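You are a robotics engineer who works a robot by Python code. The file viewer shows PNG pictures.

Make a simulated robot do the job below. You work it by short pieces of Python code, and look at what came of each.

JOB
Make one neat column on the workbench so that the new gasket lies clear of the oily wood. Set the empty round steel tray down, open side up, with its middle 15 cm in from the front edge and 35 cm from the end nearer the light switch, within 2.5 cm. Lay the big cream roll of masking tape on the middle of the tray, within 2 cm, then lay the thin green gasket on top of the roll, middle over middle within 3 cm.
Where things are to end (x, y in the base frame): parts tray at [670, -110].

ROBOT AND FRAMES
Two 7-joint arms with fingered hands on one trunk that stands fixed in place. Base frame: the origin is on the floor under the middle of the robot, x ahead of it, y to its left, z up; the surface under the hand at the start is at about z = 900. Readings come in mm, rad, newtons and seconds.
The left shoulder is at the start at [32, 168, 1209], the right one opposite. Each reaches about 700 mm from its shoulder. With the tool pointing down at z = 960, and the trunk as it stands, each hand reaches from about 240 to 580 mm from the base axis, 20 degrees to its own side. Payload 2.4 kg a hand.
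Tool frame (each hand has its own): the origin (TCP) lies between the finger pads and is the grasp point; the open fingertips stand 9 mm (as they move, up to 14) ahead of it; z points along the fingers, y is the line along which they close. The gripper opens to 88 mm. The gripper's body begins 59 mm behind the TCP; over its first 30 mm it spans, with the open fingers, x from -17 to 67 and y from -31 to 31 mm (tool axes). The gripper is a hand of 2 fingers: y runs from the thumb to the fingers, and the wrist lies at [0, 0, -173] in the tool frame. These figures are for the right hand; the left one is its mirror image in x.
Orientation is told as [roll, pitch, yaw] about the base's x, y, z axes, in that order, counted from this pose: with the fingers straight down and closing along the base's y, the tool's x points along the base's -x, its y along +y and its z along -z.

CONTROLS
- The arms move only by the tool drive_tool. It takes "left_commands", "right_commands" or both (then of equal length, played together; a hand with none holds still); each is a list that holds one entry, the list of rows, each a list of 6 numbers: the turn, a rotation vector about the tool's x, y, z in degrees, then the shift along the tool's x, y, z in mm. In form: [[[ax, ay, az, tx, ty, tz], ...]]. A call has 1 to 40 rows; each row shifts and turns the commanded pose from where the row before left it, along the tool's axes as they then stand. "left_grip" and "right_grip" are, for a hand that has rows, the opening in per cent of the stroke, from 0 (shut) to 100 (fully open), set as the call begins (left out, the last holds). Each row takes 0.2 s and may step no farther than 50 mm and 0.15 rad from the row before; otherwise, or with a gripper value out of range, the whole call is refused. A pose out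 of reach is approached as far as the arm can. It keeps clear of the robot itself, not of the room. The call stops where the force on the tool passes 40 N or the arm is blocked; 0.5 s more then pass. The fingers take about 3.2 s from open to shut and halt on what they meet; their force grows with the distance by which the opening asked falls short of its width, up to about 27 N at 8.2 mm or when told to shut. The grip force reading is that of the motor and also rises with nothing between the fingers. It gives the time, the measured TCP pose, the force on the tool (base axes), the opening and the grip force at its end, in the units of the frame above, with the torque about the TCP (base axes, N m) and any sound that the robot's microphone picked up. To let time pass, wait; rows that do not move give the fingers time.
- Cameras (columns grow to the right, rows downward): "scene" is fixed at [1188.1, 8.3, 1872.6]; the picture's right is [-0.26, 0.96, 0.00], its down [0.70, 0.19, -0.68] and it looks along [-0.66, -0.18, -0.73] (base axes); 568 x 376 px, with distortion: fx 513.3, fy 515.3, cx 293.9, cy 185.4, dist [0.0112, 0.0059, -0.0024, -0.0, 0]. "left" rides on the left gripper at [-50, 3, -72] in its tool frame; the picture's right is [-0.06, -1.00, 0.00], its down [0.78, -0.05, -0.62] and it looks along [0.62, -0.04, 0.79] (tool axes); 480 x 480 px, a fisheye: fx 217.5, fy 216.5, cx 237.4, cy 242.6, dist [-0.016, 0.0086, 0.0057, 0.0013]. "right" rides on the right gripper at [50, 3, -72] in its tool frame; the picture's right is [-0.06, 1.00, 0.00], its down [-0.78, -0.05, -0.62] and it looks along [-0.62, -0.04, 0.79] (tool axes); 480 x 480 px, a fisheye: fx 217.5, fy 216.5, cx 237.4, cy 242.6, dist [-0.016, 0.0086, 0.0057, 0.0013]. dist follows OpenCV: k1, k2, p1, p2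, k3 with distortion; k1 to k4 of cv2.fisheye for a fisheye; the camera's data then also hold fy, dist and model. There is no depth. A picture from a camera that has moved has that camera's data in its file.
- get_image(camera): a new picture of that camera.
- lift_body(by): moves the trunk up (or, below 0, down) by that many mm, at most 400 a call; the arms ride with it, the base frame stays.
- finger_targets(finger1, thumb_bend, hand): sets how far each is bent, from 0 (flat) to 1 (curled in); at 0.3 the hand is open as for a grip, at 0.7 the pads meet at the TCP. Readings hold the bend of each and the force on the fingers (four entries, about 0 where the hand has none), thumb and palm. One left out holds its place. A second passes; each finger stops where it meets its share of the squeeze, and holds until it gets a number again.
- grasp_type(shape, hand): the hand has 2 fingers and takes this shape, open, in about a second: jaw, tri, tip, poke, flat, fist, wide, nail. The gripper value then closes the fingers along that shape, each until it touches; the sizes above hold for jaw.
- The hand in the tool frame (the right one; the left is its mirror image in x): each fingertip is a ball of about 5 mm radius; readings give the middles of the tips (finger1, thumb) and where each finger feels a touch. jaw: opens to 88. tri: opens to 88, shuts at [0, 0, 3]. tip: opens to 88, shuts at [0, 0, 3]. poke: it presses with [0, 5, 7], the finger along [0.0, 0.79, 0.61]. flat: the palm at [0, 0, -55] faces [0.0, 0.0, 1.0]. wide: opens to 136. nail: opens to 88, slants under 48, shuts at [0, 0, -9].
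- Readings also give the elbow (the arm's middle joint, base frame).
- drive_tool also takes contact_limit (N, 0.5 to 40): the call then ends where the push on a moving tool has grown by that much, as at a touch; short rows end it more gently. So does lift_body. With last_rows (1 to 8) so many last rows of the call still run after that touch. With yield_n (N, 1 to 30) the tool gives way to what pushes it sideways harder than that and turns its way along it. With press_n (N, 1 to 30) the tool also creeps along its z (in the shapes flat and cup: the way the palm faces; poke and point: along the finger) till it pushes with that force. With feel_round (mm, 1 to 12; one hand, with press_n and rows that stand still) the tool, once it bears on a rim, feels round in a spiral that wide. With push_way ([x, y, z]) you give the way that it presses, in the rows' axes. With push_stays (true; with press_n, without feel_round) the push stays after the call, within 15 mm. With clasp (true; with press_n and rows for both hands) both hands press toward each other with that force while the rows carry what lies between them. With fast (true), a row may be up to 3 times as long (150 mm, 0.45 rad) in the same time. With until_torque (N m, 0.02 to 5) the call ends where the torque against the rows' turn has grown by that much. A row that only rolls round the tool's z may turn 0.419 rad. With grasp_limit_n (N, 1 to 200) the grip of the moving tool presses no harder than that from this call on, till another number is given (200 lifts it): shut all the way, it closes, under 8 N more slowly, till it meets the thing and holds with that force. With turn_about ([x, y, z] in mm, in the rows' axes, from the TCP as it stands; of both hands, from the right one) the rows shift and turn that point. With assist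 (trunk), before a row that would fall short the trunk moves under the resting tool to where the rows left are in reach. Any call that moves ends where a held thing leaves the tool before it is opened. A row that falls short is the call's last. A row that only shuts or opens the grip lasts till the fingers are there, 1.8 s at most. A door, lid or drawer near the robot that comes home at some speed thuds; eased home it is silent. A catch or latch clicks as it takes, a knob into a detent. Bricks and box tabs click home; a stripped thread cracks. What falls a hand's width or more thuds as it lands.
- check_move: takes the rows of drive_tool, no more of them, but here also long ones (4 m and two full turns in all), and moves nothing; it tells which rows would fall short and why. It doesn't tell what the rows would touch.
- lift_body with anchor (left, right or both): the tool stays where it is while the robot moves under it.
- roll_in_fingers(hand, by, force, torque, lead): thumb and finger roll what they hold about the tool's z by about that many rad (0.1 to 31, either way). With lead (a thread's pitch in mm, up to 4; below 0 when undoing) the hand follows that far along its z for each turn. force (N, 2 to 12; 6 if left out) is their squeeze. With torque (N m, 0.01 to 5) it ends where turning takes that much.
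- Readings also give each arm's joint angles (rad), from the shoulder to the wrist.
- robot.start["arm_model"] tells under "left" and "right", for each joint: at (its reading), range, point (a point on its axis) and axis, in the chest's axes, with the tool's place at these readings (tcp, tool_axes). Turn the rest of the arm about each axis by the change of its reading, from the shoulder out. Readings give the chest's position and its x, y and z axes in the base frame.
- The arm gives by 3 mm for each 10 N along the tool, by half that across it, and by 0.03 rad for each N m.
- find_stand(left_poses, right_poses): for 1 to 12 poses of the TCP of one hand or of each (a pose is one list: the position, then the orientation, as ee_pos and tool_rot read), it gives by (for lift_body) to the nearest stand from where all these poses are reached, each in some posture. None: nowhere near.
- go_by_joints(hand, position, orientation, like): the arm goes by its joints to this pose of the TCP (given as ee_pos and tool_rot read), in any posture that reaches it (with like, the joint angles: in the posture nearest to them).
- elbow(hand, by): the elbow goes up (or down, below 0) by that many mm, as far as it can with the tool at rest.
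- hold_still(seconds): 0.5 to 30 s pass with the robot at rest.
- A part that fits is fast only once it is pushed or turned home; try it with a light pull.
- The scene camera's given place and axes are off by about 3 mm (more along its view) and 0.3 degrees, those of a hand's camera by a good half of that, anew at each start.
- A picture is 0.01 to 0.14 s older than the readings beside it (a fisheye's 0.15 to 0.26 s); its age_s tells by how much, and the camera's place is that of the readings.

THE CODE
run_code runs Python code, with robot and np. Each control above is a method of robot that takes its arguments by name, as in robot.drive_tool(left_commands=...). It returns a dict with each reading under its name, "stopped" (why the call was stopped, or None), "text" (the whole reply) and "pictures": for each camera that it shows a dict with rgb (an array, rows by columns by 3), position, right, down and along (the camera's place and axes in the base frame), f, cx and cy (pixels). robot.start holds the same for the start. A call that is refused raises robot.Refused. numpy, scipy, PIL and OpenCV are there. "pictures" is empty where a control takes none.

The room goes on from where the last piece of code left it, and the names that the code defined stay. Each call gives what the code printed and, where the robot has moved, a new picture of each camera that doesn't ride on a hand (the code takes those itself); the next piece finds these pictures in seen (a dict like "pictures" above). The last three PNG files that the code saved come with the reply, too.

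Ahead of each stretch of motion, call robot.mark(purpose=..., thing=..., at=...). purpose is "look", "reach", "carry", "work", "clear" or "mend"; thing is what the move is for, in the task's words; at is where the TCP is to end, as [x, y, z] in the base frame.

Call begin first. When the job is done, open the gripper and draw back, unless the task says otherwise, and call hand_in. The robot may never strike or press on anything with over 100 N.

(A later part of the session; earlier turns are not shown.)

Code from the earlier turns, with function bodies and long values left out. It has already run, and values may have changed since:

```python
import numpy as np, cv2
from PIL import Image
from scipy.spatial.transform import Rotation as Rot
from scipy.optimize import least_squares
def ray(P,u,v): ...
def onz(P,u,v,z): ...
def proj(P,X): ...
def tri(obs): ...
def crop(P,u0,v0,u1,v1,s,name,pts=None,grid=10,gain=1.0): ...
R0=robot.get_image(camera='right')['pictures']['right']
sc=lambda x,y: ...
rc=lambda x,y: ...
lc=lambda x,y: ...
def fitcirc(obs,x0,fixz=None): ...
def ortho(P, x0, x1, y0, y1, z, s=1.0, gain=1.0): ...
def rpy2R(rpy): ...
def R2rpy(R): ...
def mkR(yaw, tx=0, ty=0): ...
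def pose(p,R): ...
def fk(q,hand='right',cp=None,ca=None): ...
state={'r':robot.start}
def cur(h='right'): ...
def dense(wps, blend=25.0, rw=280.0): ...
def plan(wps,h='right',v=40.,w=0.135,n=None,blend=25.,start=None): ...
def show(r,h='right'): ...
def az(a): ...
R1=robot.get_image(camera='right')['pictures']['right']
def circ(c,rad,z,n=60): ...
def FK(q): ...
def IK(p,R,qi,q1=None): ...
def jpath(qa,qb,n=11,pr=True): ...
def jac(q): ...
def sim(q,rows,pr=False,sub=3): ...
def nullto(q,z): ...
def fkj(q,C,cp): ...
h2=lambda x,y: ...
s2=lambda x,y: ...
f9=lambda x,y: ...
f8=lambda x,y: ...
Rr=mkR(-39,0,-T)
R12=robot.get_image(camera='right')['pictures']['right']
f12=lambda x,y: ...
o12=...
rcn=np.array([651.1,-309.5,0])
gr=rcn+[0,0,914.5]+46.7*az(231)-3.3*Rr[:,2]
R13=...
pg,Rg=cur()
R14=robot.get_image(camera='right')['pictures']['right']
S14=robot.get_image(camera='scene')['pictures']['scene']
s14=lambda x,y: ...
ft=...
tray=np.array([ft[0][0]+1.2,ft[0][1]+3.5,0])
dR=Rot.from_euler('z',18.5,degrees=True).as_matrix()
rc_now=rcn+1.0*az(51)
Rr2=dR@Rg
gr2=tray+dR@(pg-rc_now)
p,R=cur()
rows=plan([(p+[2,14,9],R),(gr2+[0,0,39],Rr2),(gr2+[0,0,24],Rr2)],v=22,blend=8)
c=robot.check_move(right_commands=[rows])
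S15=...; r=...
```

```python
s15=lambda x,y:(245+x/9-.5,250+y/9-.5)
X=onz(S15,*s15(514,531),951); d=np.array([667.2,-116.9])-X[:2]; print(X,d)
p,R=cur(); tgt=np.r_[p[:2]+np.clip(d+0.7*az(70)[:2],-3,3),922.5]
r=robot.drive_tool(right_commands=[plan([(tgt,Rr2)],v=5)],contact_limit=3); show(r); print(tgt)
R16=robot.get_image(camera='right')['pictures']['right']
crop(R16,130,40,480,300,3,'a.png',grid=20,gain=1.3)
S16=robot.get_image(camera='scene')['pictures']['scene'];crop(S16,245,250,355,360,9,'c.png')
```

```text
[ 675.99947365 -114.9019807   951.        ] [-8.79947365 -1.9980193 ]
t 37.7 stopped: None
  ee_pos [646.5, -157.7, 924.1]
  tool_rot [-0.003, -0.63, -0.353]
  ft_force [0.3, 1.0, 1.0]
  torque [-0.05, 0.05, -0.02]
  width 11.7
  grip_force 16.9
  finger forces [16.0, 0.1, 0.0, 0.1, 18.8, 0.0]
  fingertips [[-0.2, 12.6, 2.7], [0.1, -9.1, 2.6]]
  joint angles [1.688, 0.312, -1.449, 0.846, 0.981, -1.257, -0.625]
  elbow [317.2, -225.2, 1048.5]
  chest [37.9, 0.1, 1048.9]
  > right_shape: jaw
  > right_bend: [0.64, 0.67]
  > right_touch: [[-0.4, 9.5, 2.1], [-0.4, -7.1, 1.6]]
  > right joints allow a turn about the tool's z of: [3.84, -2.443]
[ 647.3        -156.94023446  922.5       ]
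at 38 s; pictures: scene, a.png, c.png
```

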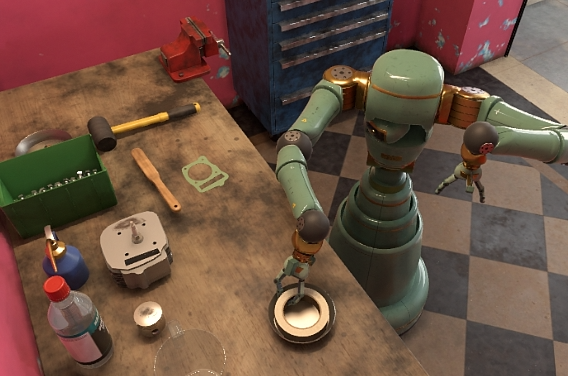

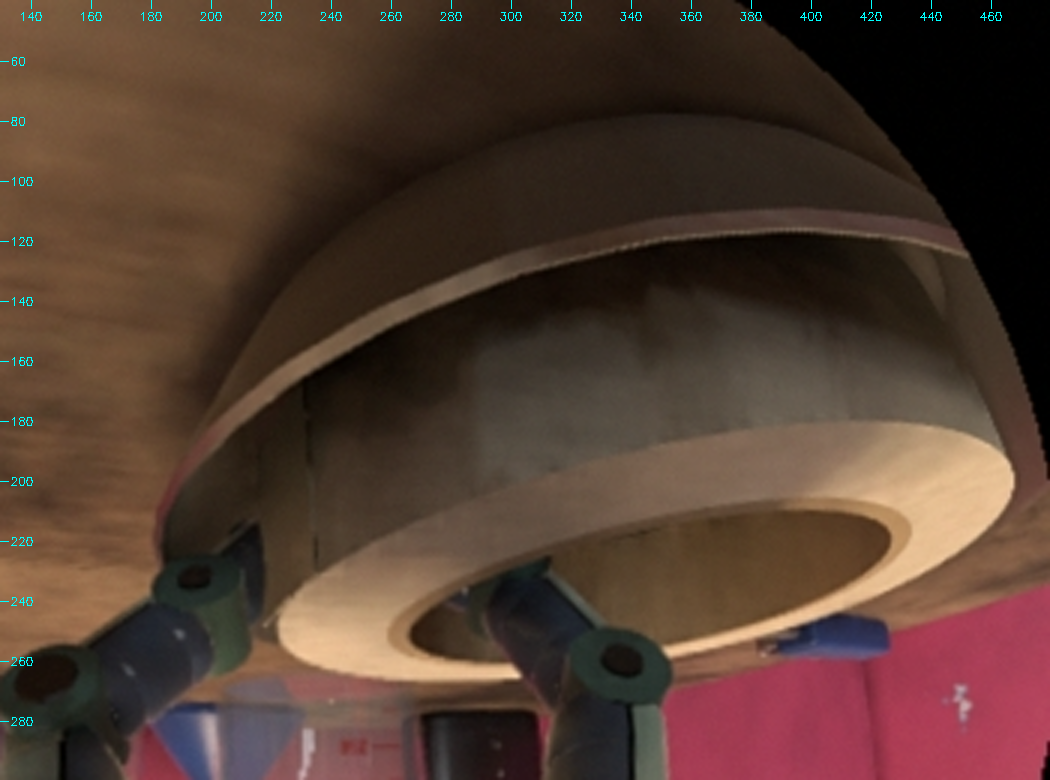

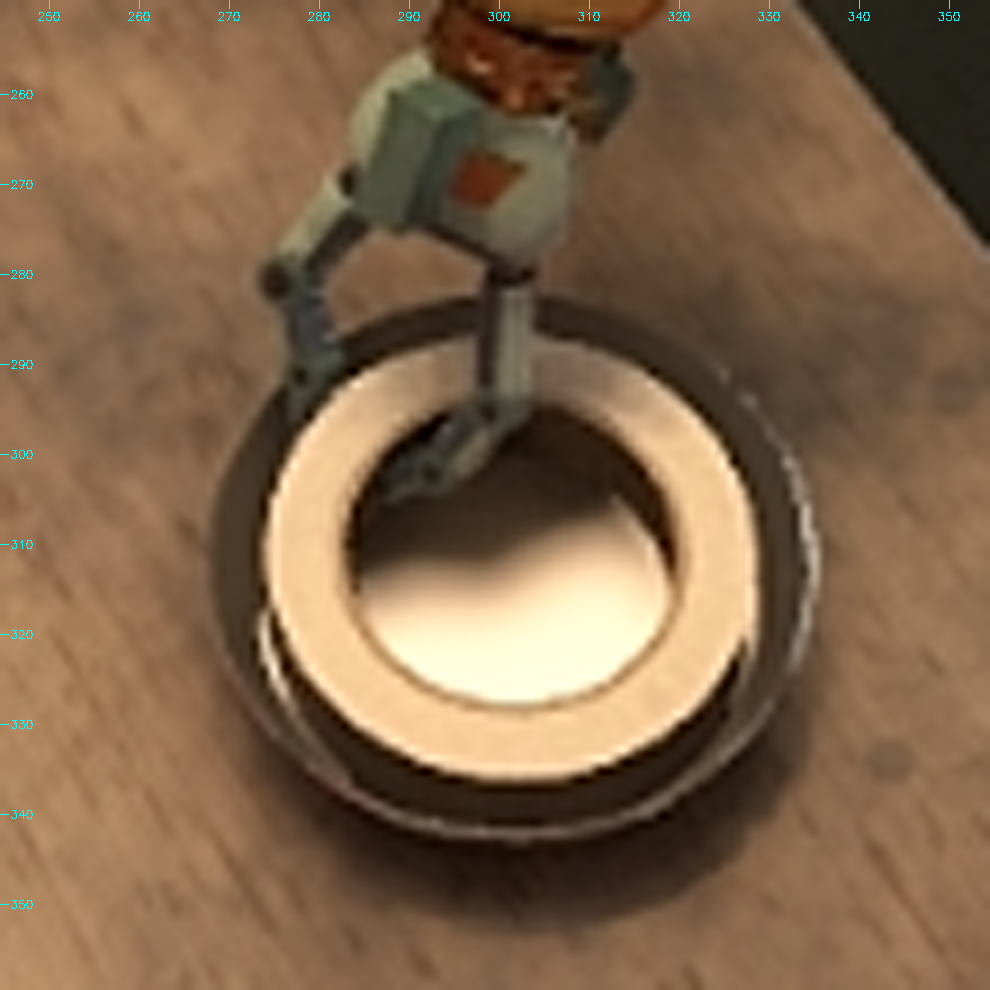

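```python
p,R=cur(); up=p+[0,0,30]-10*R[:,2]-2.5*R[:,1]
robot.mark(purpose='clear',thing='roll of masking tape',at=[float(x) for x in up])
r=robot.finger_targets(hand='right',finger1=0.53,thumb_bend=0.65); show(r)
R17=robot.get_image(camera='right')['pictures']['right']
crop(R17,130,40,480,300,3,'a.png',grid=20,gain=1.3)
r=robot.drive_tool(right_commands=[plan([(p+[0,0,8]-2.5*R[:,1],R),(up,R)],v=10,blend=3)]); show(r)
R18=robot.get_image(camera='right')['pictures']['right']
crop(R18,130,20,480,280,3,'b.png',grid=20,gain=1.3)
S18=robot.get_image(camera='scene')['pictures']['scene'];crop(S18,245,250,355,360,9,'c.png')
```

```text
t 38.9 stopped: None
  ee_pos [646.2, -158.3, 922.5]
  tool_rot [-0.001, -0.628, -0.354]
  ft_force [-0.4, -0.9, 1.9]
  torque [-0.06, 0.02, 0.0]
  width 20.9
  grip_force 1.9
  finger forces [0.1, 0.0, 0.0, 0.1, 3.8, 0.0]
  fingertips [[0.0, 25.5, 3.3], [-0.1, -10.9, 2.8]]
  joint angles [1.688, 0.312, -1.449, 0.846, 0.981, -1.257, -0.625]
  elbow [317.2, -225.2, 1048.5]
  chest [37.7, -0.3, 1048.9]
  > right_mean force: [-0.01, 0.16, 1.3]
  > right_shape: fingers
  > right_bend: [0.53, 0.65]
  > right_touch: [-, [0.5, -6.9, 2.9]]
t 40.6 stopped: None
  ee_pos [639.6, -158.4, 963.2]
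  tool_rot [0.001, -0.628, -0.354]
  ft_force [-0.3, 0.1, -0.5]
  torque [0.0, -0.03, -0.01]
  width 18.7
  grip_force 0.0
  finger forces [0.0, 0.0, 0.0, 0.0, 0.0, 0.0]
  fingertips [[-0.2, 24.6, 4.1], [-0.4, -9.1, 2.0]]
  joint angles [1.752, 0.332, -1.417, 0.892, 1.002, -1.342, -0.642]
  elbow [312.7, -229.9, 1065.8]
  chest [38.0, -0.1, 1048.8]
  > right_shape: fingers
  > right_bend: [0.53, 0.65]
  > right joints allow a turn about the tool's z of: [3.84, -2.443]
at 41 s; pictures: scene, a.png, b.png, c.png
```

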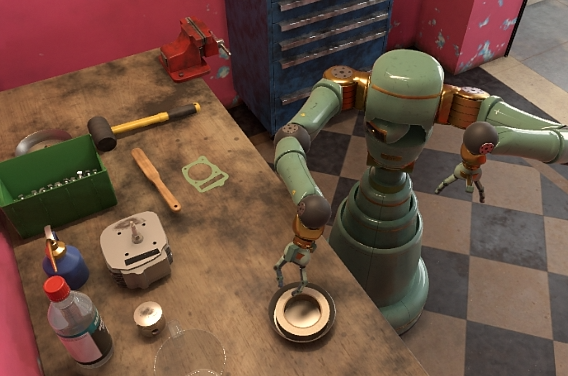

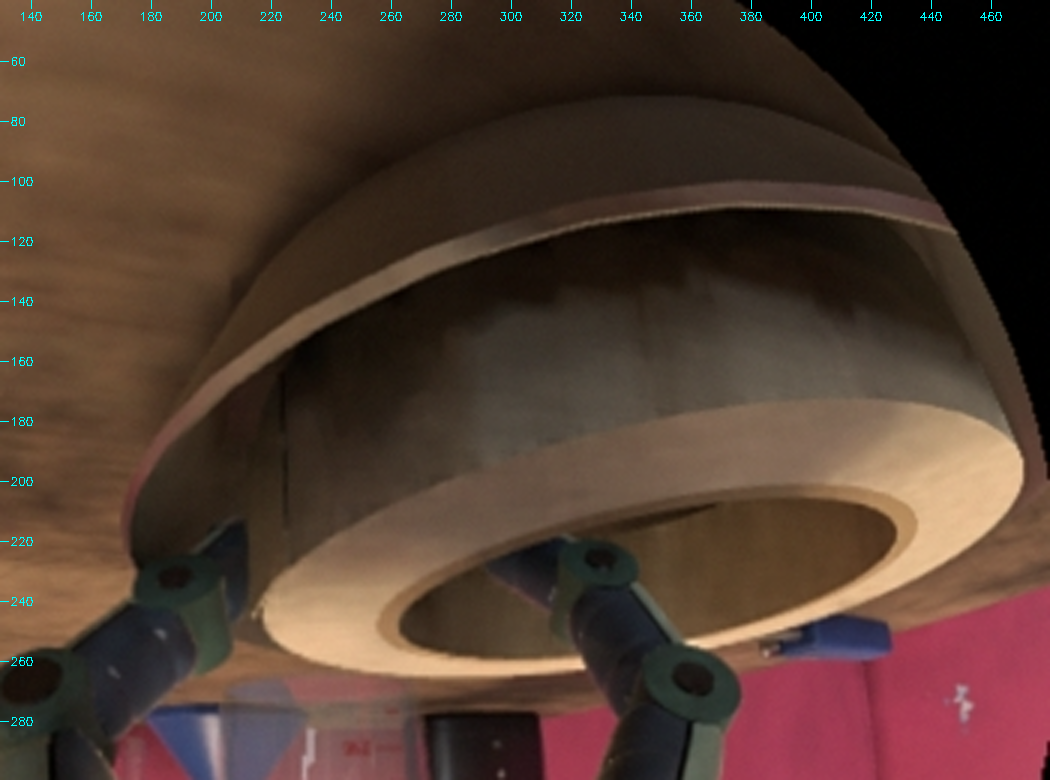

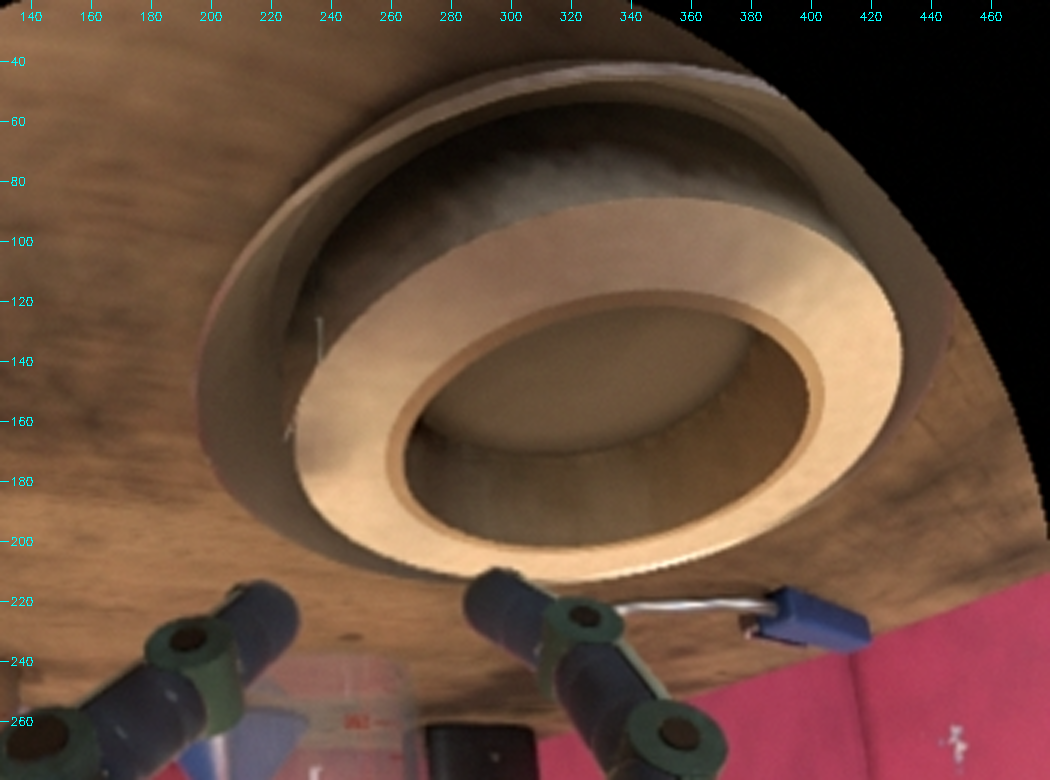

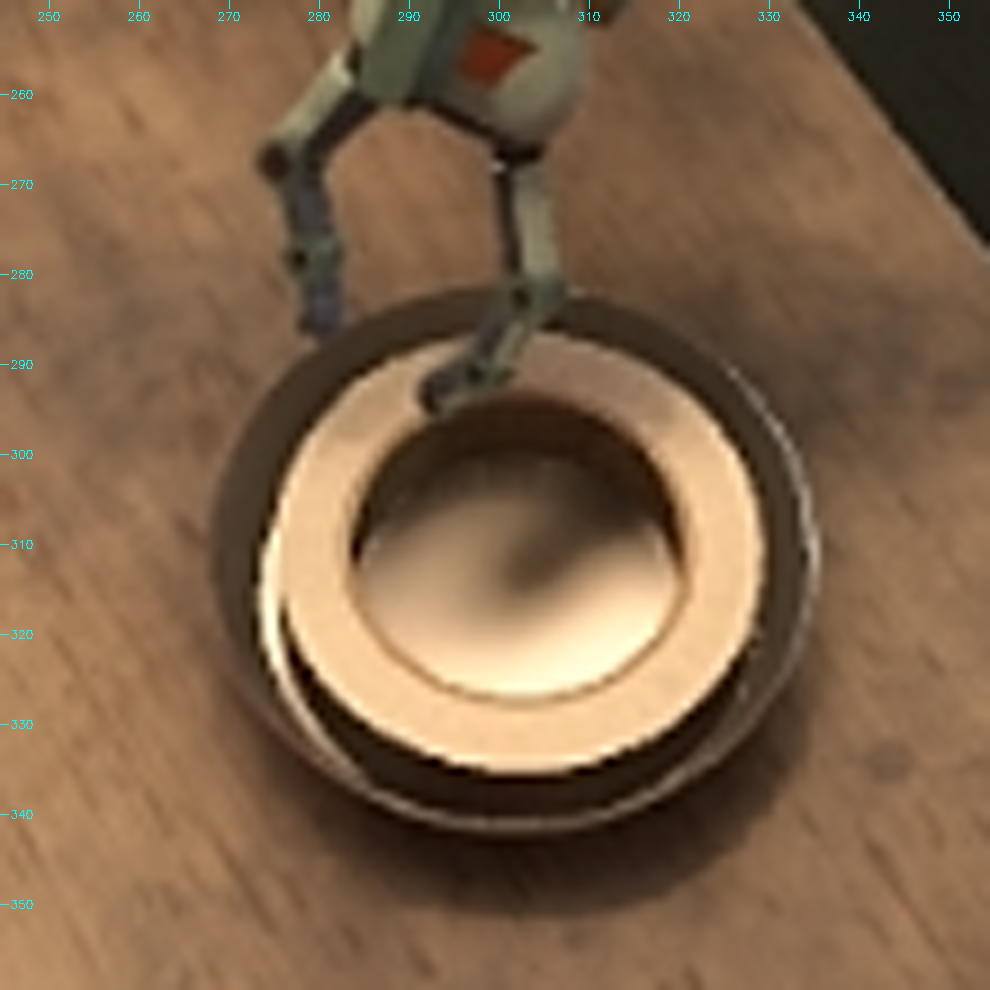

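```python
f18=lambda x,y:(130+x/3-.5,20+y/3-.5)
o18=[f18(*p) for p in [(295,445),(320,365),(390,290),(480,235),(580,204),(680,197),(790,218),(870,275),(903,355),(885,430),(820,500),(720,555),(600,581),(470,578),(370,545),(312,495)]]
s18=[s15(*p) for p in [(275,555),(300,460),(370,377),(450,340),(520,331),(620,350),(710,415),(756,490),(765,560),(735,655),(660,735),(590,765),(520,773),(420,755),(335,700),(290,630)]]
def shifted(P,d): Q=dict(P);Q['position']=np.array(P['position'])+d;return Q
def fit3(obs,x0):
    def res(p):
        n=np.array([p[3],p[4],1.]);n/=np.linalg.norm(n);out=[]
        for P,pts in obs:
            for u,v in pts:
                o,d=ray(P,u,v);X=o+d*((p[:3]-o)@n)/(d@n);out.append(np.linalg.norm(X-p[:3])-56.2)
        return np.array(out)
    s=least_squares(res,x0);return s.x.round(3),np.sqrt(np.mean(s.fun**2))
print(fit3([(R18,o18),(shifted(S18,[1.2,3.5,0]),s18)],[666,-113,925,0,0]),fit3([(R18,o18)],[666,-113,925,0,0]),fit3([(R12,o12)],[651,-309,925,0,0]))
print(fitcirc([(shifted(S18,[1.2,3.5,0]),[s15(*p) for p in [(209,560),(240,440),(330,335),(500,285),(660,318),(770,410),(821,555),(790,680),(690,785),(520,833),(370,802),(250,700)]])],[666,-113,70],922.5))
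a=ortho(R0,250,410,-550,-390,900.5,6,1.4);b=ortho(R1,250,410,-550,-390,900.5,6,1.4)
msk=((a[...,1].astype(int)-a[...,0])>-12)&(a[...,2]<200)&(a[...,0]>60)
n,lab,st,cen=cv2.connectedComponentsWithStats(msk.astype(np.uint8));k=1+np.argmax(st[1:,4]);rr,cc=np.nonzero(lab==k);G=np.stack([410-rr/6,-390-cc/6],1)
A=az(55)[:2];B=az(-35)[:2];print('centroid',G.mean(0),'area',len(G)/36,'long',(G@A).min(),(G@A).max(),'short',(G@B).min(),(G@B).max(),'box mid',A*((G@A).min()+(G@A).max())/2+B*((G@B).min()+(G@B).max())/2)
Image.fromarray(b).save('a.png')
Rk=mkR(-35);gk=np.array([301,-512,897.]);Rk2=mkR(-85,-15);gk2=np.array([614,-117,925.])
rows=plan([(gk+[0,0,65],Rk),(gk,Rk),(gk+[0,0,45],Rk),(gk2+[0,0,25],Rk2),(gk2,Rk2)],v=36,blend=0);o=sim(state['r']['right_joint angles'],rows,True);print(robot.check_move(right_commands=[rows])['text'])
```

```text
(array([ 6.67269e+02, -1.12044e+02,  9.28063e+02, -1.60000e-02,
       -2.60000e-02]), np.float64(0.6038006603247135)) (array([ 6.67344e+02, -1.11434e+02,  9.27759e+02, -2.40000e-02,
       -2.20000e-02]), np.float64(0.37890870207904265)) (array([ 6.51541e+02, -3.08896e+02,  9.22697e+02, -1.00000e-02,
        1.50000e-02]), np.float64(0.520877289438173))
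(array([ 665.2, -114.2,   70.3]), np.float64(0.35))
centroid [ 329.33219712 -464.90456369] area 5158.472222222223 long -260.00824757084393 -131.5369056980411 short 489.10318929126845 584.0594017431915 box mid [ 327.25112831 -468.13789366]
[ 628. -167.  964.] [ 1.75  0.39 -1.41  0.98  1.01 -1.38 -0.62] [ 314. -244. 1065.] [0.017 0.079]
[ 608. -187.  964.] [ 1.74  0.5  -1.4   1.12  1.05 -1.43 -0.59] [ 304. -273. 1063.] [0.116 0.092]
[ 583. -213.  964.] [ 1.74  0.63 -1.38  1.26  1.09 -1.49 -0.57] [ 288. -303. 1062.] [0.171 0.105]
[ 558. -239.  964.] [ 1.73  0.75 -1.36  1.38  1.14 -1.53 -0.57] [ 271. -330. 1060.] [0.166 0.115]
[ 534. -265.  964.] [ 1.73  0.86 -1.34  1.47  1.2  -1.57 -0.57] [ 251. -353. 1059.] [0.169 0.123]
[ 509. -291.  964.] [ 1.72  0.96 -1.33  1.53  1.25 -1.6  -0.59] [ 230. -373. 1059.] [0.174 0.128]
[ 484. -317.  964.] [ 1.72  1.07 -1.31  1.59  1.31 -1.63 -0.62] [ 208. -389. 1058.] [0.179 0.132]
[ 459. -343.  963.] [ 1.72  1.16 -1.3   1.62  1.36 -1.66 -0.66] [ 186. -403. 1058.] [0.182 0.134]
[ 434. -369.  963.] [ 1.72  1.26 -1.29  1.64  1.41 -1.69 -0.71] [ 163. -415. 1057.] [0.184 0.134]
[ 409. -395.  963.] [ 1.72  1.34 -1.28  1.63  1.46 -1.72 -0.78] [ 141. -423. 1057.] [0.187 0.133]
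[ 384. -421.  963.] [ 1.72  1.42 -1.28  1.62  1.49 -1.75 -0.85] [ 121. -429. 1057.] [0.193 0.131]
[ 360. -447.  963.] [ 1.72  1.49 -1.28  1.58  1.52 -1.79 -0.93] [ 103. -433. 1057.] [0.205 0.127]
[ 335. -473.  963.] [ 1.73  1.54 -1.27  1.53  1.53 -1.83 -1.01] [  88. -435. 1057.] [0.227 0.122]
[ 310. -499.  963.] [ 1.73  1.59 -1.27  1.45  1.52 -1.87 -1.11] [  76. -436. 1057.] [0.262 0.114]
[ 299. -510.  942.] [ 1.69  1.63 -1.31  1.44  1.54 -1.81 -1.15] [  66. -437. 1055.] [0.13  0.115]
[ 299. -510.  906.] [ 1.63  1.65 -1.39  1.47  1.57 -1.67 -1.14] [  60. -437. 1052.] [0.279 0.121]
[ 300. -510.  925.] [ 1.66  1.64 -1.35  1.46  1.55 -1.75 -1.15] [  63. -437. 1054.] [0.094 0.118]
[ 311. -495.  943.] [ 1.69  1.6  -1.31  1.47  1.55 -1.81 -1.06] [  73. -437. 1055.] [0.123 0.118]
[ 333. -467.  944.] [ 1.69  1.55 -1.31  1.52  1.57 -1.79 -0.89] [  87. -435. 1055.] [0.182 0.123]
[ 356. -439.  944.] [ 1.7   1.48 -1.31  1.56  1.58 -1.77 -0.73] [ 104. -433. 1055.] [0.173 0.126]
[ 378. -411.  945.] [ 1.7   1.41 -1.31  1.58  1.59 -1.76 -0.57] [ 124. -428. 1055.] [0.168 0.129]
[ 400. -383.  945.] [ 1.7   1.33 -1.31  1.58  1.58 -1.74 -0.42] [ 145. -422. 1055.] [0.167 0.13 ]
[ 423. -354.  946.] [ 1.7   1.24 -1.31  1.57  1.57 -1.72 -0.29] [ 167. -413. 1055.] [0.17  0.129]
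[ 445. -326.  946.] [ 1.7   1.14 -1.32  1.54  1.55 -1.7  -0.16] [ 190. -401. 1055.] [0.176 0.127]
[ 467. -298.  947.] [ 1.71  1.04 -1.32  1.5   1.53 -1.68 -0.05] [ 214. -386. 1056.] [0.184 0.124]
[ 489. -270.  948.] [ 1.71  0.94 -1.33  1.44  1.5  -1.66  0.06] [ 236. -368. 1057.] [0.195 0.119]
[ 512. -242.  948.] [ 1.72  0.82 -1.34  1.35  1.47 -1.64  0.15] [ 257. -346. 1059.] [0.213 0.113]
[ 534. -214.  949.] [ 1.73  0.71 -1.35  1.25  1.45 -1.62  0.22] [ 277. -321. 1061.] [0.242 0.104]
[ 556. -185.  949.] [ 1.74  0.58 -1.36  1.12  1.42 -1.59  0.28] [ 295. -291. 1064.] [0.3   0.091]
[ 578. -157.  950.] [ 1.76  0.44 -1.36  0.94  1.39 -1.56  0.31] [ 310. -255. 1068.] [0.435 0.075]
[ 600. -129.  950.] [ 1.78  0.26 -1.37  0.69  1.37 -1.52  0.3 ] [ 321. -209. 1073.] [0.885 0.05 ]
[ 612. -115.  940.] [ 1.77  0.14 -1.38  0.49  1.36 -1.47  0.26] [ 325. -177. 1072.] [0.626 0.029]
[ 613. -115.  926.] [ 1.74  0.15 -1.38  0.51  1.35 -1.45  0.27] [ 325. -179. 1064.] [0.018 0.031]
every row is in reach
right fingertips at the last pose, as now bent (base frame): [[639.0, -114.0, 926.0], [607.0, -116.0, 919.0]]
at 41 s; pictures: scene, a.png
```

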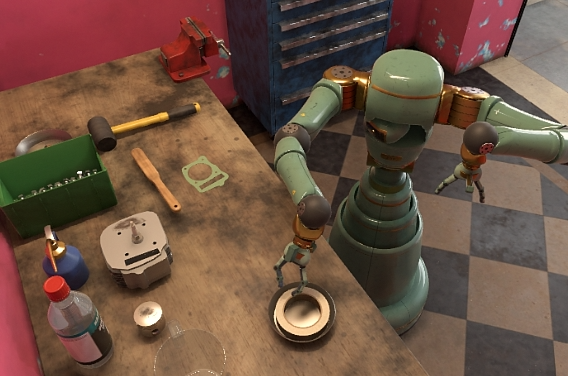

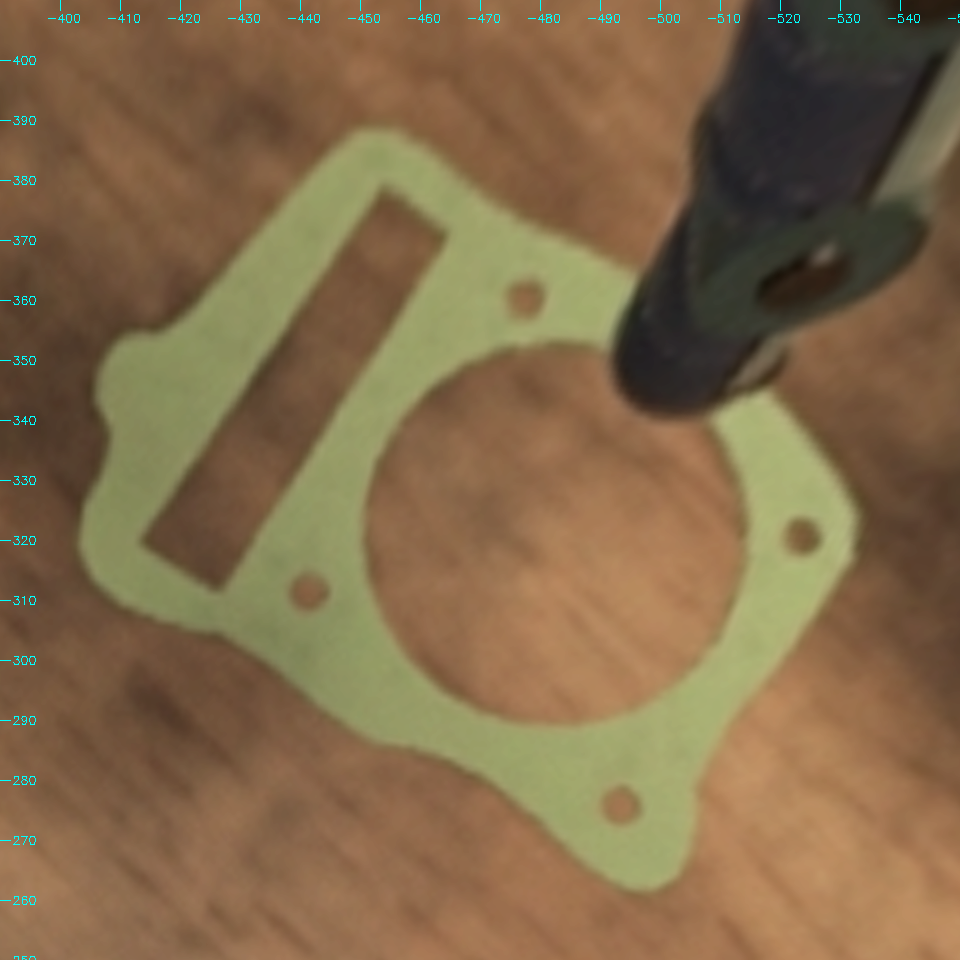

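```python
gk=np.array([300.3,-513,897.])
robot.mark(purpose='reach',thing='green gasket',at=[float(x) for x in gk])
r=robot.grasp_type(shape='nail',hand='right'); show(r)
p,R=cur()
rows=plan([(gk+[14,14,62],Rk),(gk+[0,0,28],Rk)],v=40,blend=15)
c=robot.check_move(right_commands=[rows]);print(c['text'])
if 'every row' in c['text']:
    r=robot.drive_tool(right_commands=[rows],right_grip=26); show(r)
    R19=robot.get_image(camera='right')['pictures']['right']
    crop(R19,110,90,410,330,4,'b.png',grid=20,gain=1.3)
    Image.fromarray(ortho(R19,250,410,-550,-390,900.5,6,1.3)).save('a.png')
```

```text
t 41.5 stopped: None
  ee_pos [639.6, -158.6, 963.1]
  tool_rot [0.001, -0.628, -0.354]
  ft_force [-0.5, -0.8, -0.5]
  torque [0.01, 0.02, 0.03]
  width 88.0
  grip_force 0.2
  finger forces [0.0, 0.1, 0.1, 0.0, 0.0, 0.0]
  fingertips [[0.6, 48.9, 4.1], [0.3, -49.6, 3.8]]
  joint angles [1.752, 0.332, -1.417, 0.892, 1.002, -1.342, -0.642]
  elbow [312.7, -229.9, 1065.8]
  chest [38.0, -0.1, 1048.9]
  > right_shape: nail
  > right_bend: [0.31, 0.31]
every row is in reach
right fingertips at the last pose, as now bent (base frame): [[329.0, -471.0, 918.0], [272.0, -551.0, 918.0]]
t 45.5 stopped: None
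  ee_pos [301.1, -511.0, 923.4]
  tool_rot [0.006, -0.007, -0.613]
  ft_force [-0.5, 0.1, -0.1]
  torque [-0.01, 0.0, 0.02]
  width 21.1
  grip_force 0.1
  finger forces [0.0, 0.0, 0.1, 0.0, 0.1, 0.0]
  fingertips [[0.3, 16.5, -8.2], [0.1, -16.9, -8.8]]
  joint angles [1.597, 1.639, -1.293, 1.459, 1.56, -1.735, -1.138]
  elbow [61.4, -437.7, 1055.1]
  chest [35.5, -1.2, 1050.0]
  > right_shape: nail
  > right_bend: [0.65, 0.43]
  > right joints allow a turn about the tool's z of: [4.014, -1.745]
at 46 s; pictures: scene, b.png, a.png
```

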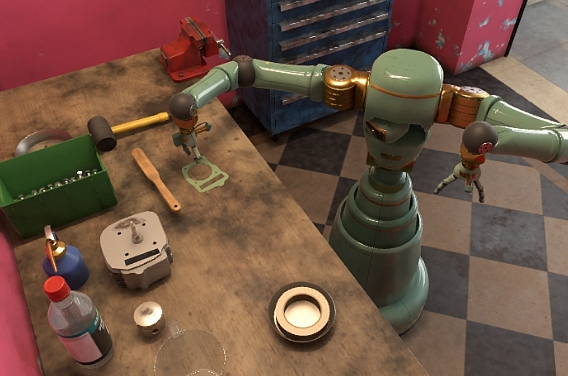

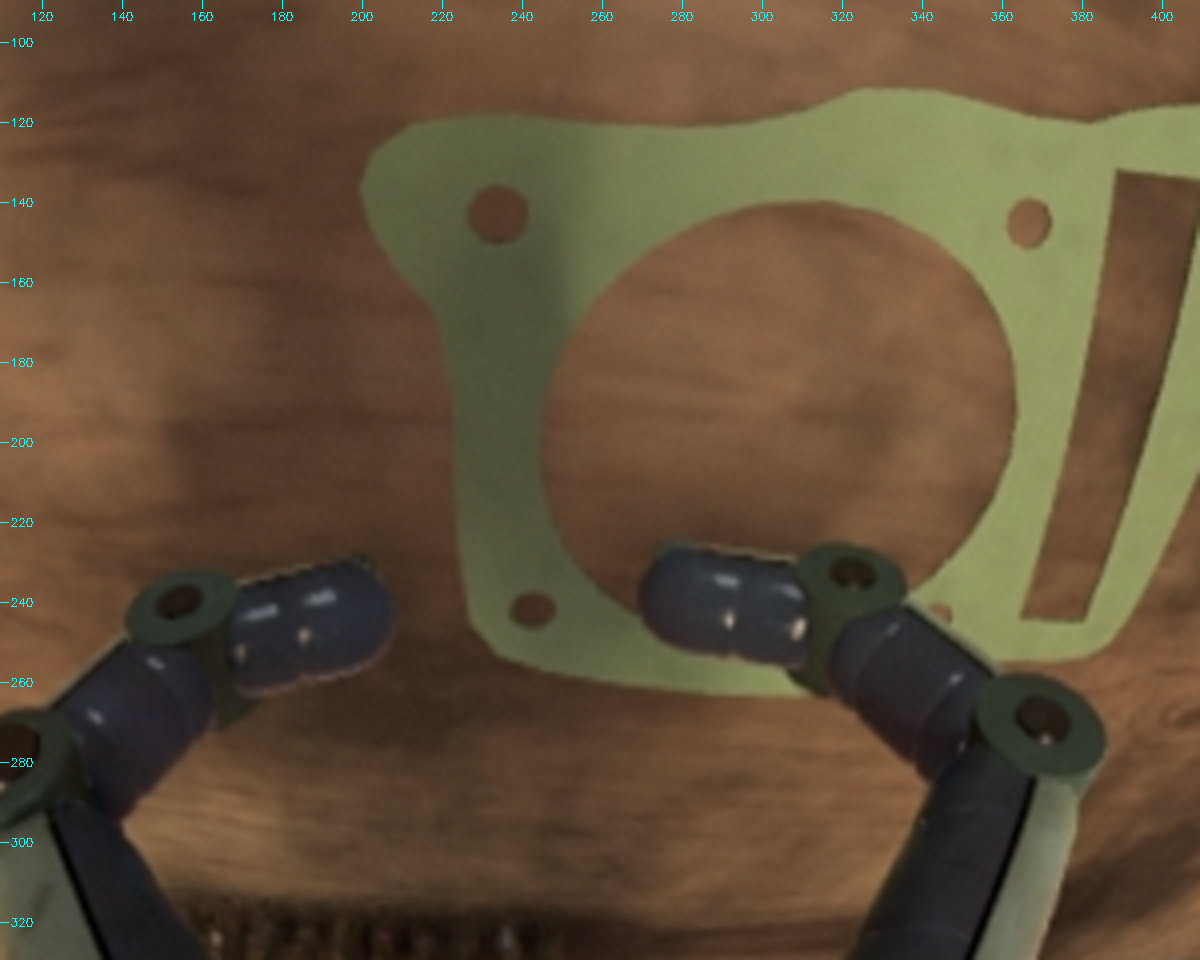

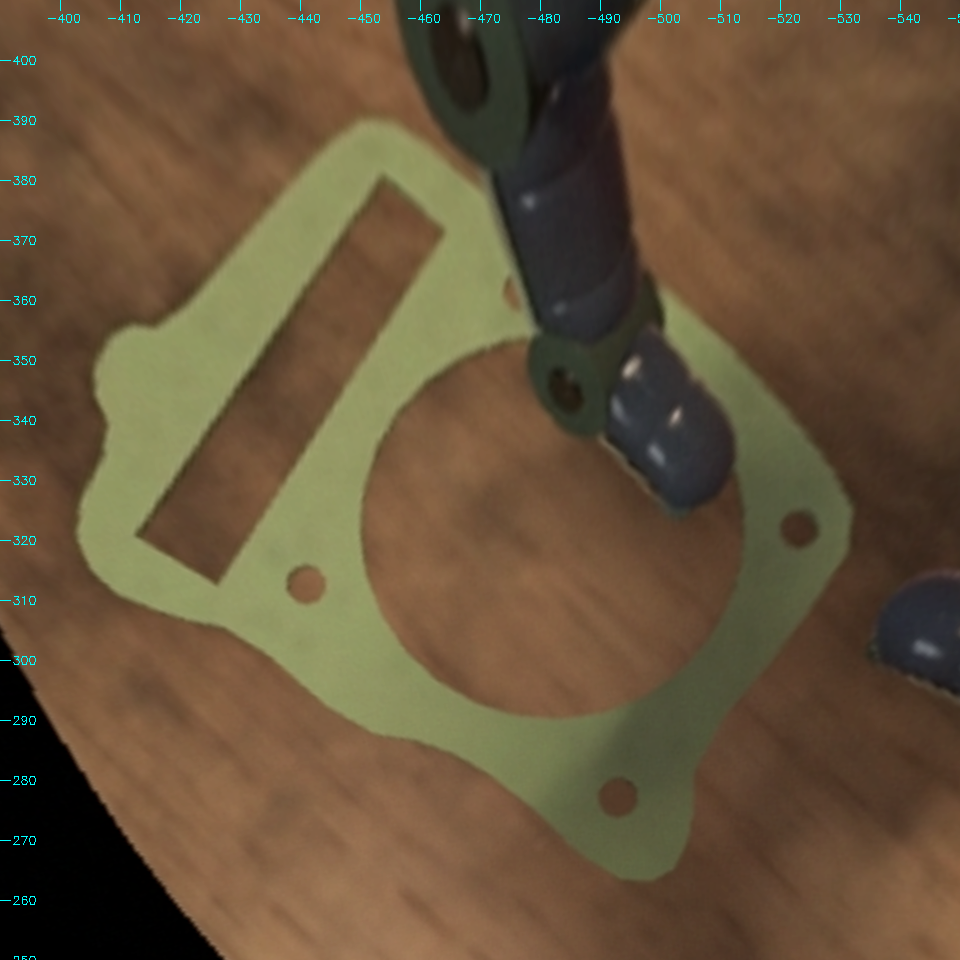

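```python
gk=np.array([300.2,-511.9,897.5])
robot.mark(purpose='reach',thing='green gasket',at=[float(x) for x in gk])
r=robot.drive_tool(right_commands=[plan([(gk+[0,0,4.5],Rk)],v=9)]); show(r)
r=robot.drive_tool(right_commands=[[[0]*6]*5],press_n=3); show(r)
R20=robot.get_image(camera='right')['pictures']['right']
crop(R20,110,110,410,350,4,'b.png',grid=20,gain=1.3)
```

```text
t 46.6 stopped: None
  ee_pos [299.8, -513.2, 901.6]
  tool_rot [-0.002, 0.001, -0.612]
  ft_force [0.2, 1.0, -0.8]
  torque [0.02, -0.02, 0.02]
  width 21.1
  grip_force 0.2
  finger forces [0.0, 0.0, 0.0, 0.0, 0.0, 0.1]
  fingertips [[0.3, 16.5, -8.2], [0.1, -16.9, -8.8]]
  joint angles [1.553, 1.651, -1.335, 1.468, 1.573, -1.66, -1.14]
  elbow [60.4, -440.9, 1054.1]
  chest [35.5, -1.2, 1050.0]
  > right_shape: nail
  > right_bend: [0.65, 0.43]
  > right joints allow a turn about the tool's z of: [4.014, -1.745]
t 48.0 stopped: None
  ee_pos [299.2, -512.0, 897.0]
  tool_rot [0.0, -0.001, -0.614]
  ft_force [-0.4, 0.5, 0.0]
  torque [-0.01, 0.02, 0.04]
  width 21.3
  grip_force 0.0
  finger forces [0.3, 0.0, 0.1, 0.0, 0.2, 0.1]
  fingertips [[0.3, 16.5, -8.2], [0.1, -16.9, -8.8]]
  joint angles [1.545, 1.655, -1.344, 1.47, 1.576, -1.642, -1.14]
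  elbow [57.3, -437.4, 1052.7]
  chest [35.5, -1.2, 1050.0]
  > right_mean force: [-0.31, -0.09, 0.15]
  > right_shape: nail
  > right_bend: [0.65, 0.43]
  > right_touch: [[-0.1, 13.7, -2.8], -]
  > right joints allow a turn about the tool's z of: [4.014, -1.745]
at 48 s; pictures: scene, b.png
```

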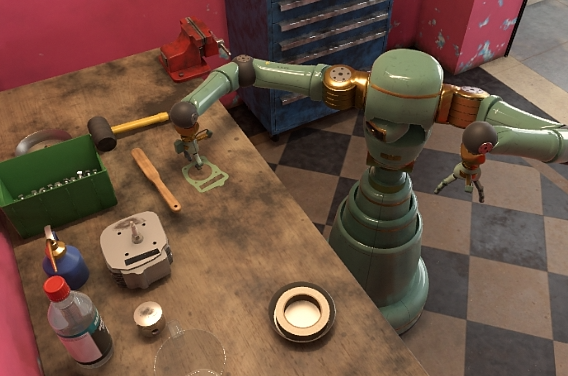

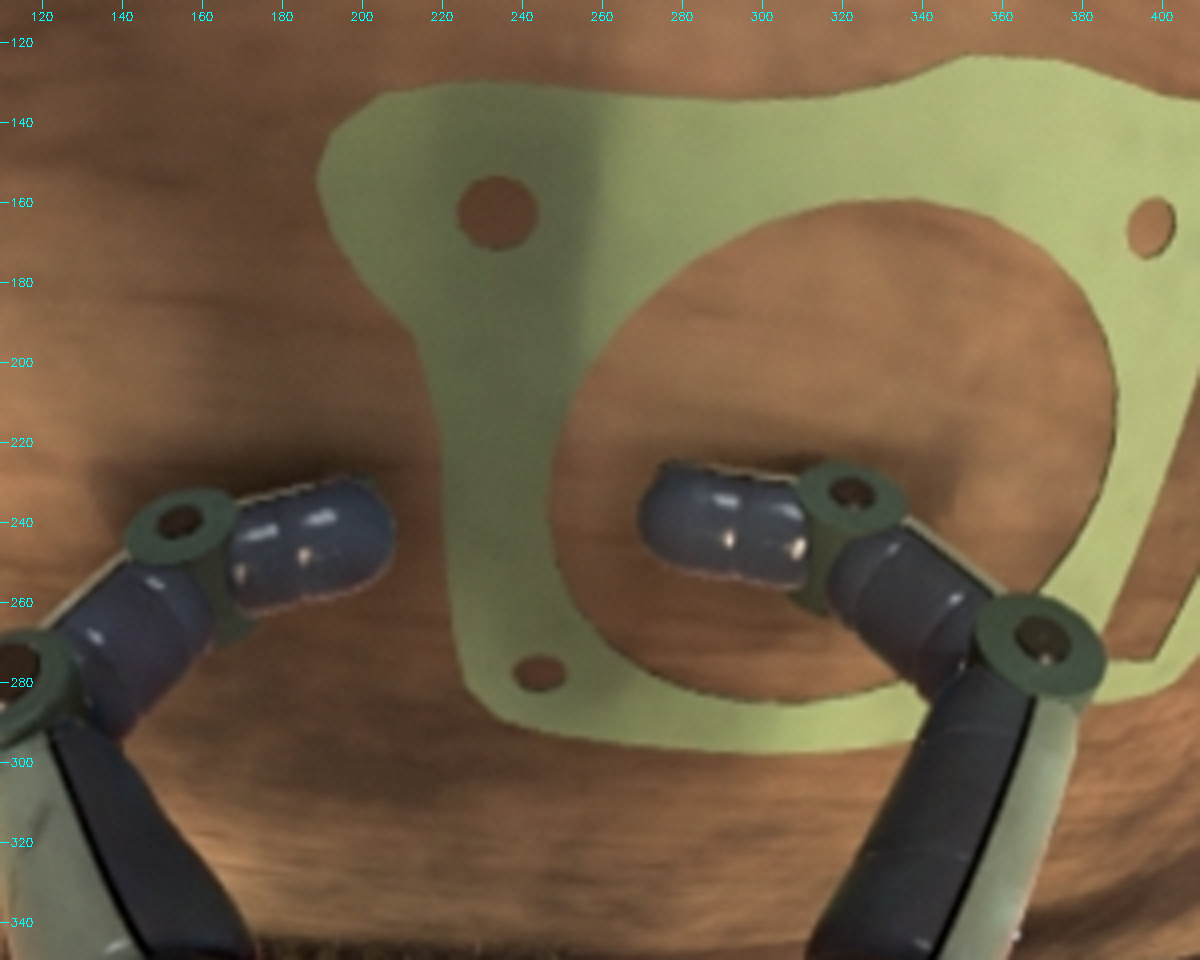

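```python
r=robot.drive_tool(right_commands=[[[0]*6]*5],press_n=3); show(r)
ff=r['right_finger forces']
if ff[0]+ff[4]>1.8:
    r=robot.drive_tool(right_commands=[[[0]*6]*8],press_n=3,right_grip=0,grasp_limit_n=5); show(r)
R21=robot.get_image(camera='right')['pictures']['right']
crop(R21,110,110,410,350,4,'b.png',grid=20,gain=1.3)
```

```text
t 49.3 stopped: None
  ee_pos [300.1, -512.8, 897.1]
  tool_rot [0.0, 0.0, -0.613]
  ft_force [0.7, -0.4, 3.2]
  torque [0.04, 0.01, -0.02]
  width 22.4
  grip_force 0.1
  finger forces [1.4, 0.0, 0.1, 0.0, 1.5, 0.1]
  fingertips [[-0.3, 15.2, -9.0], [0.1, -16.9, -8.8]]
  joint angles [1.541, 1.653, -1.344, 1.47, 1.576, -1.639, -1.14]
  elbow [57.3, -437.4, 1052.7]
  chest [35.4, -0.9, 1050.0]
  > right_mean force: [0.26, -0.49, 2.62]
  > right_shape: nail
  > right_bend: [0.65, 0.42]
  > right_touch: [[0.3, 14.3, -3.7], [-0.1, -16.1, -4.3]]
  > right joints allow a turn about the tool's z of: [4.014, -1.745]
t 52.1 stopped: None
  ee_pos [300.0, -512.8, 896.9]
  tool_rot [-0.001, 0.0, -0.614]
  ft_force [1.2, -0.6, 3.6]
  torque [0.01, -0.03, 0.0]
  width 6.7
  grip_force 5.1
  finger forces [6.6, 0.0, 0.1, 0.0, 5.3, 0.0]
  fingertips [[0.4, 7.1, -9.4], [0.2, -9.4, -8.6]]
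  joint angles [1.541, 1.655, -1.344, 1.47, 1.576, -1.637, -1.14]
  elbow [57.3, -437.4, 1052.7]
  chest [35.5, -0.9, 1050.0]
  > right_mean force: [0.66, -0.15, 2.8]
  > right_shape: nail
  > right_bend: [0.74, 0.96]
  > right_touch: [[1.2, 4.6, -4.3], [1.3, -7.4, -4.0]]
  > right joints allow a turn about the tool's z of: [4.014, -1.745]
at 52 s; pictures: scene, b.png
```

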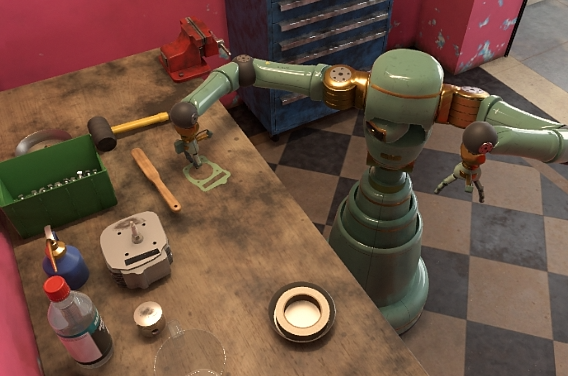

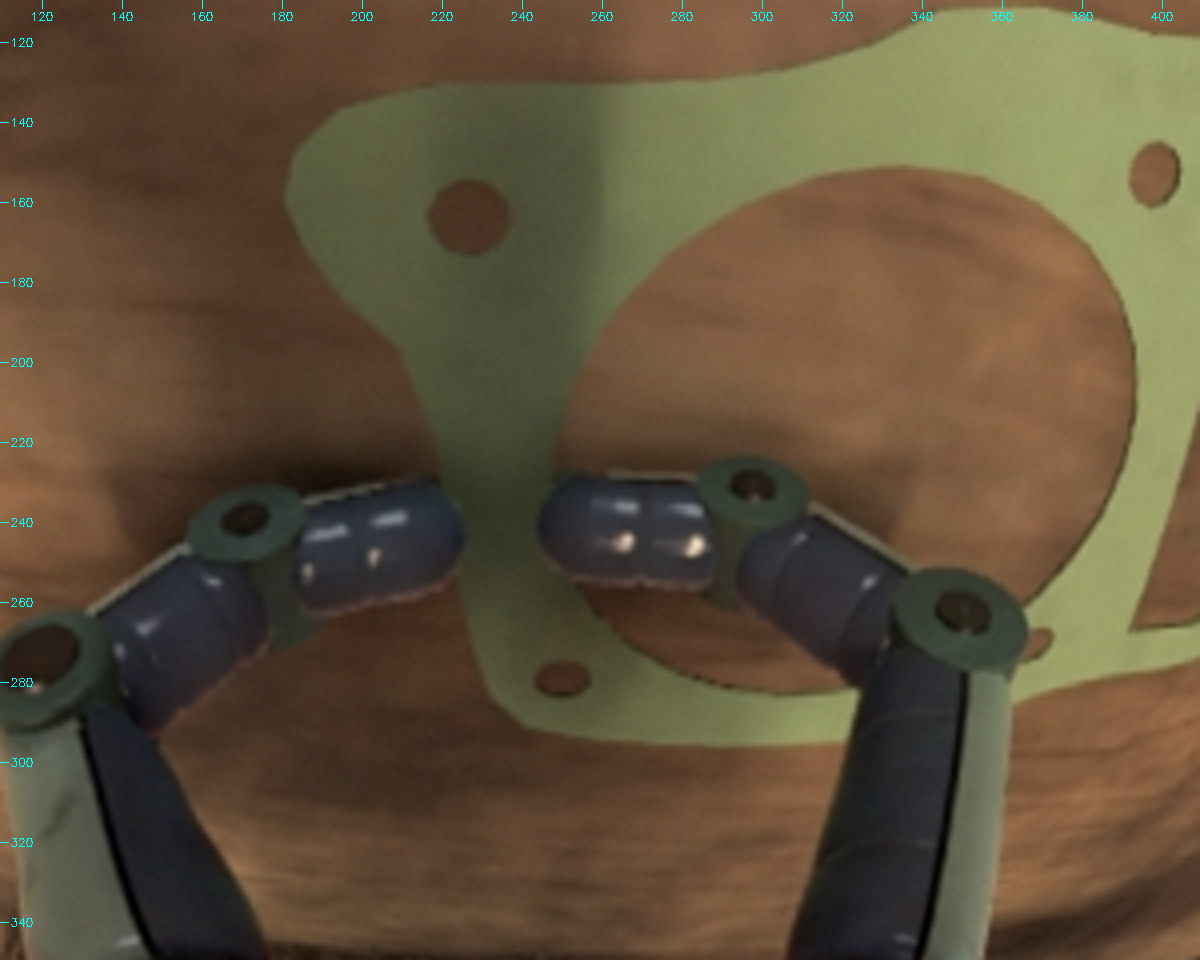

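```python
robot.mark(purpose='carry',thing='green gasket',at=[613,-117,926])
r=robot.drive_tool(right_commands=[[[0,0,0,0,0,-d] for d in [4,8,8,8,8,5]]]); show(r)
R22=robot.get_image(camera='right')['pictures']['right']
crop(R22,160,80,480,330,4,'b.png',grid=20,gain=1.3)
S22=robot.get_image(camera='scene')['pictures']['scene'];crop(S22,150,110,260,210,9,'c.png')
```

```text
t 53.6 stopped: None
  ee_pos [298.4, -512.6, 936.6]
  tool_rot [-0.002, 0.0, -0.614]
  ft_force [-0.4, 0.4, -0.4]
  torque [0.0, -0.02, 0.01]
  width 5.8
  grip_force 5.5
  finger forces [3.7, 0.1, 0.0, 0.0, 3.7, 0.0]
  fingertips [[0.4, 7.1, -9.4], [0.2, -9.4, -8.6]]
  joint angles [1.595, 1.63, -1.239, 1.442, 1.546, -1.796, -1.147]
  elbow [64.2, -438.2, 1056.7]
  chest [35.5, -1.2, 1050.0]
  > right_shape: nail
  > right_bend: [0.74, 0.96]
  > right_touch: [[1.3, 3.8, -3.6], [1.8, -7.1, -4.6]]
  > right joints allow a turn about the tool's z of: [4.014, -1.745]
at 54 s; pictures: scene, b.png, c.png
```

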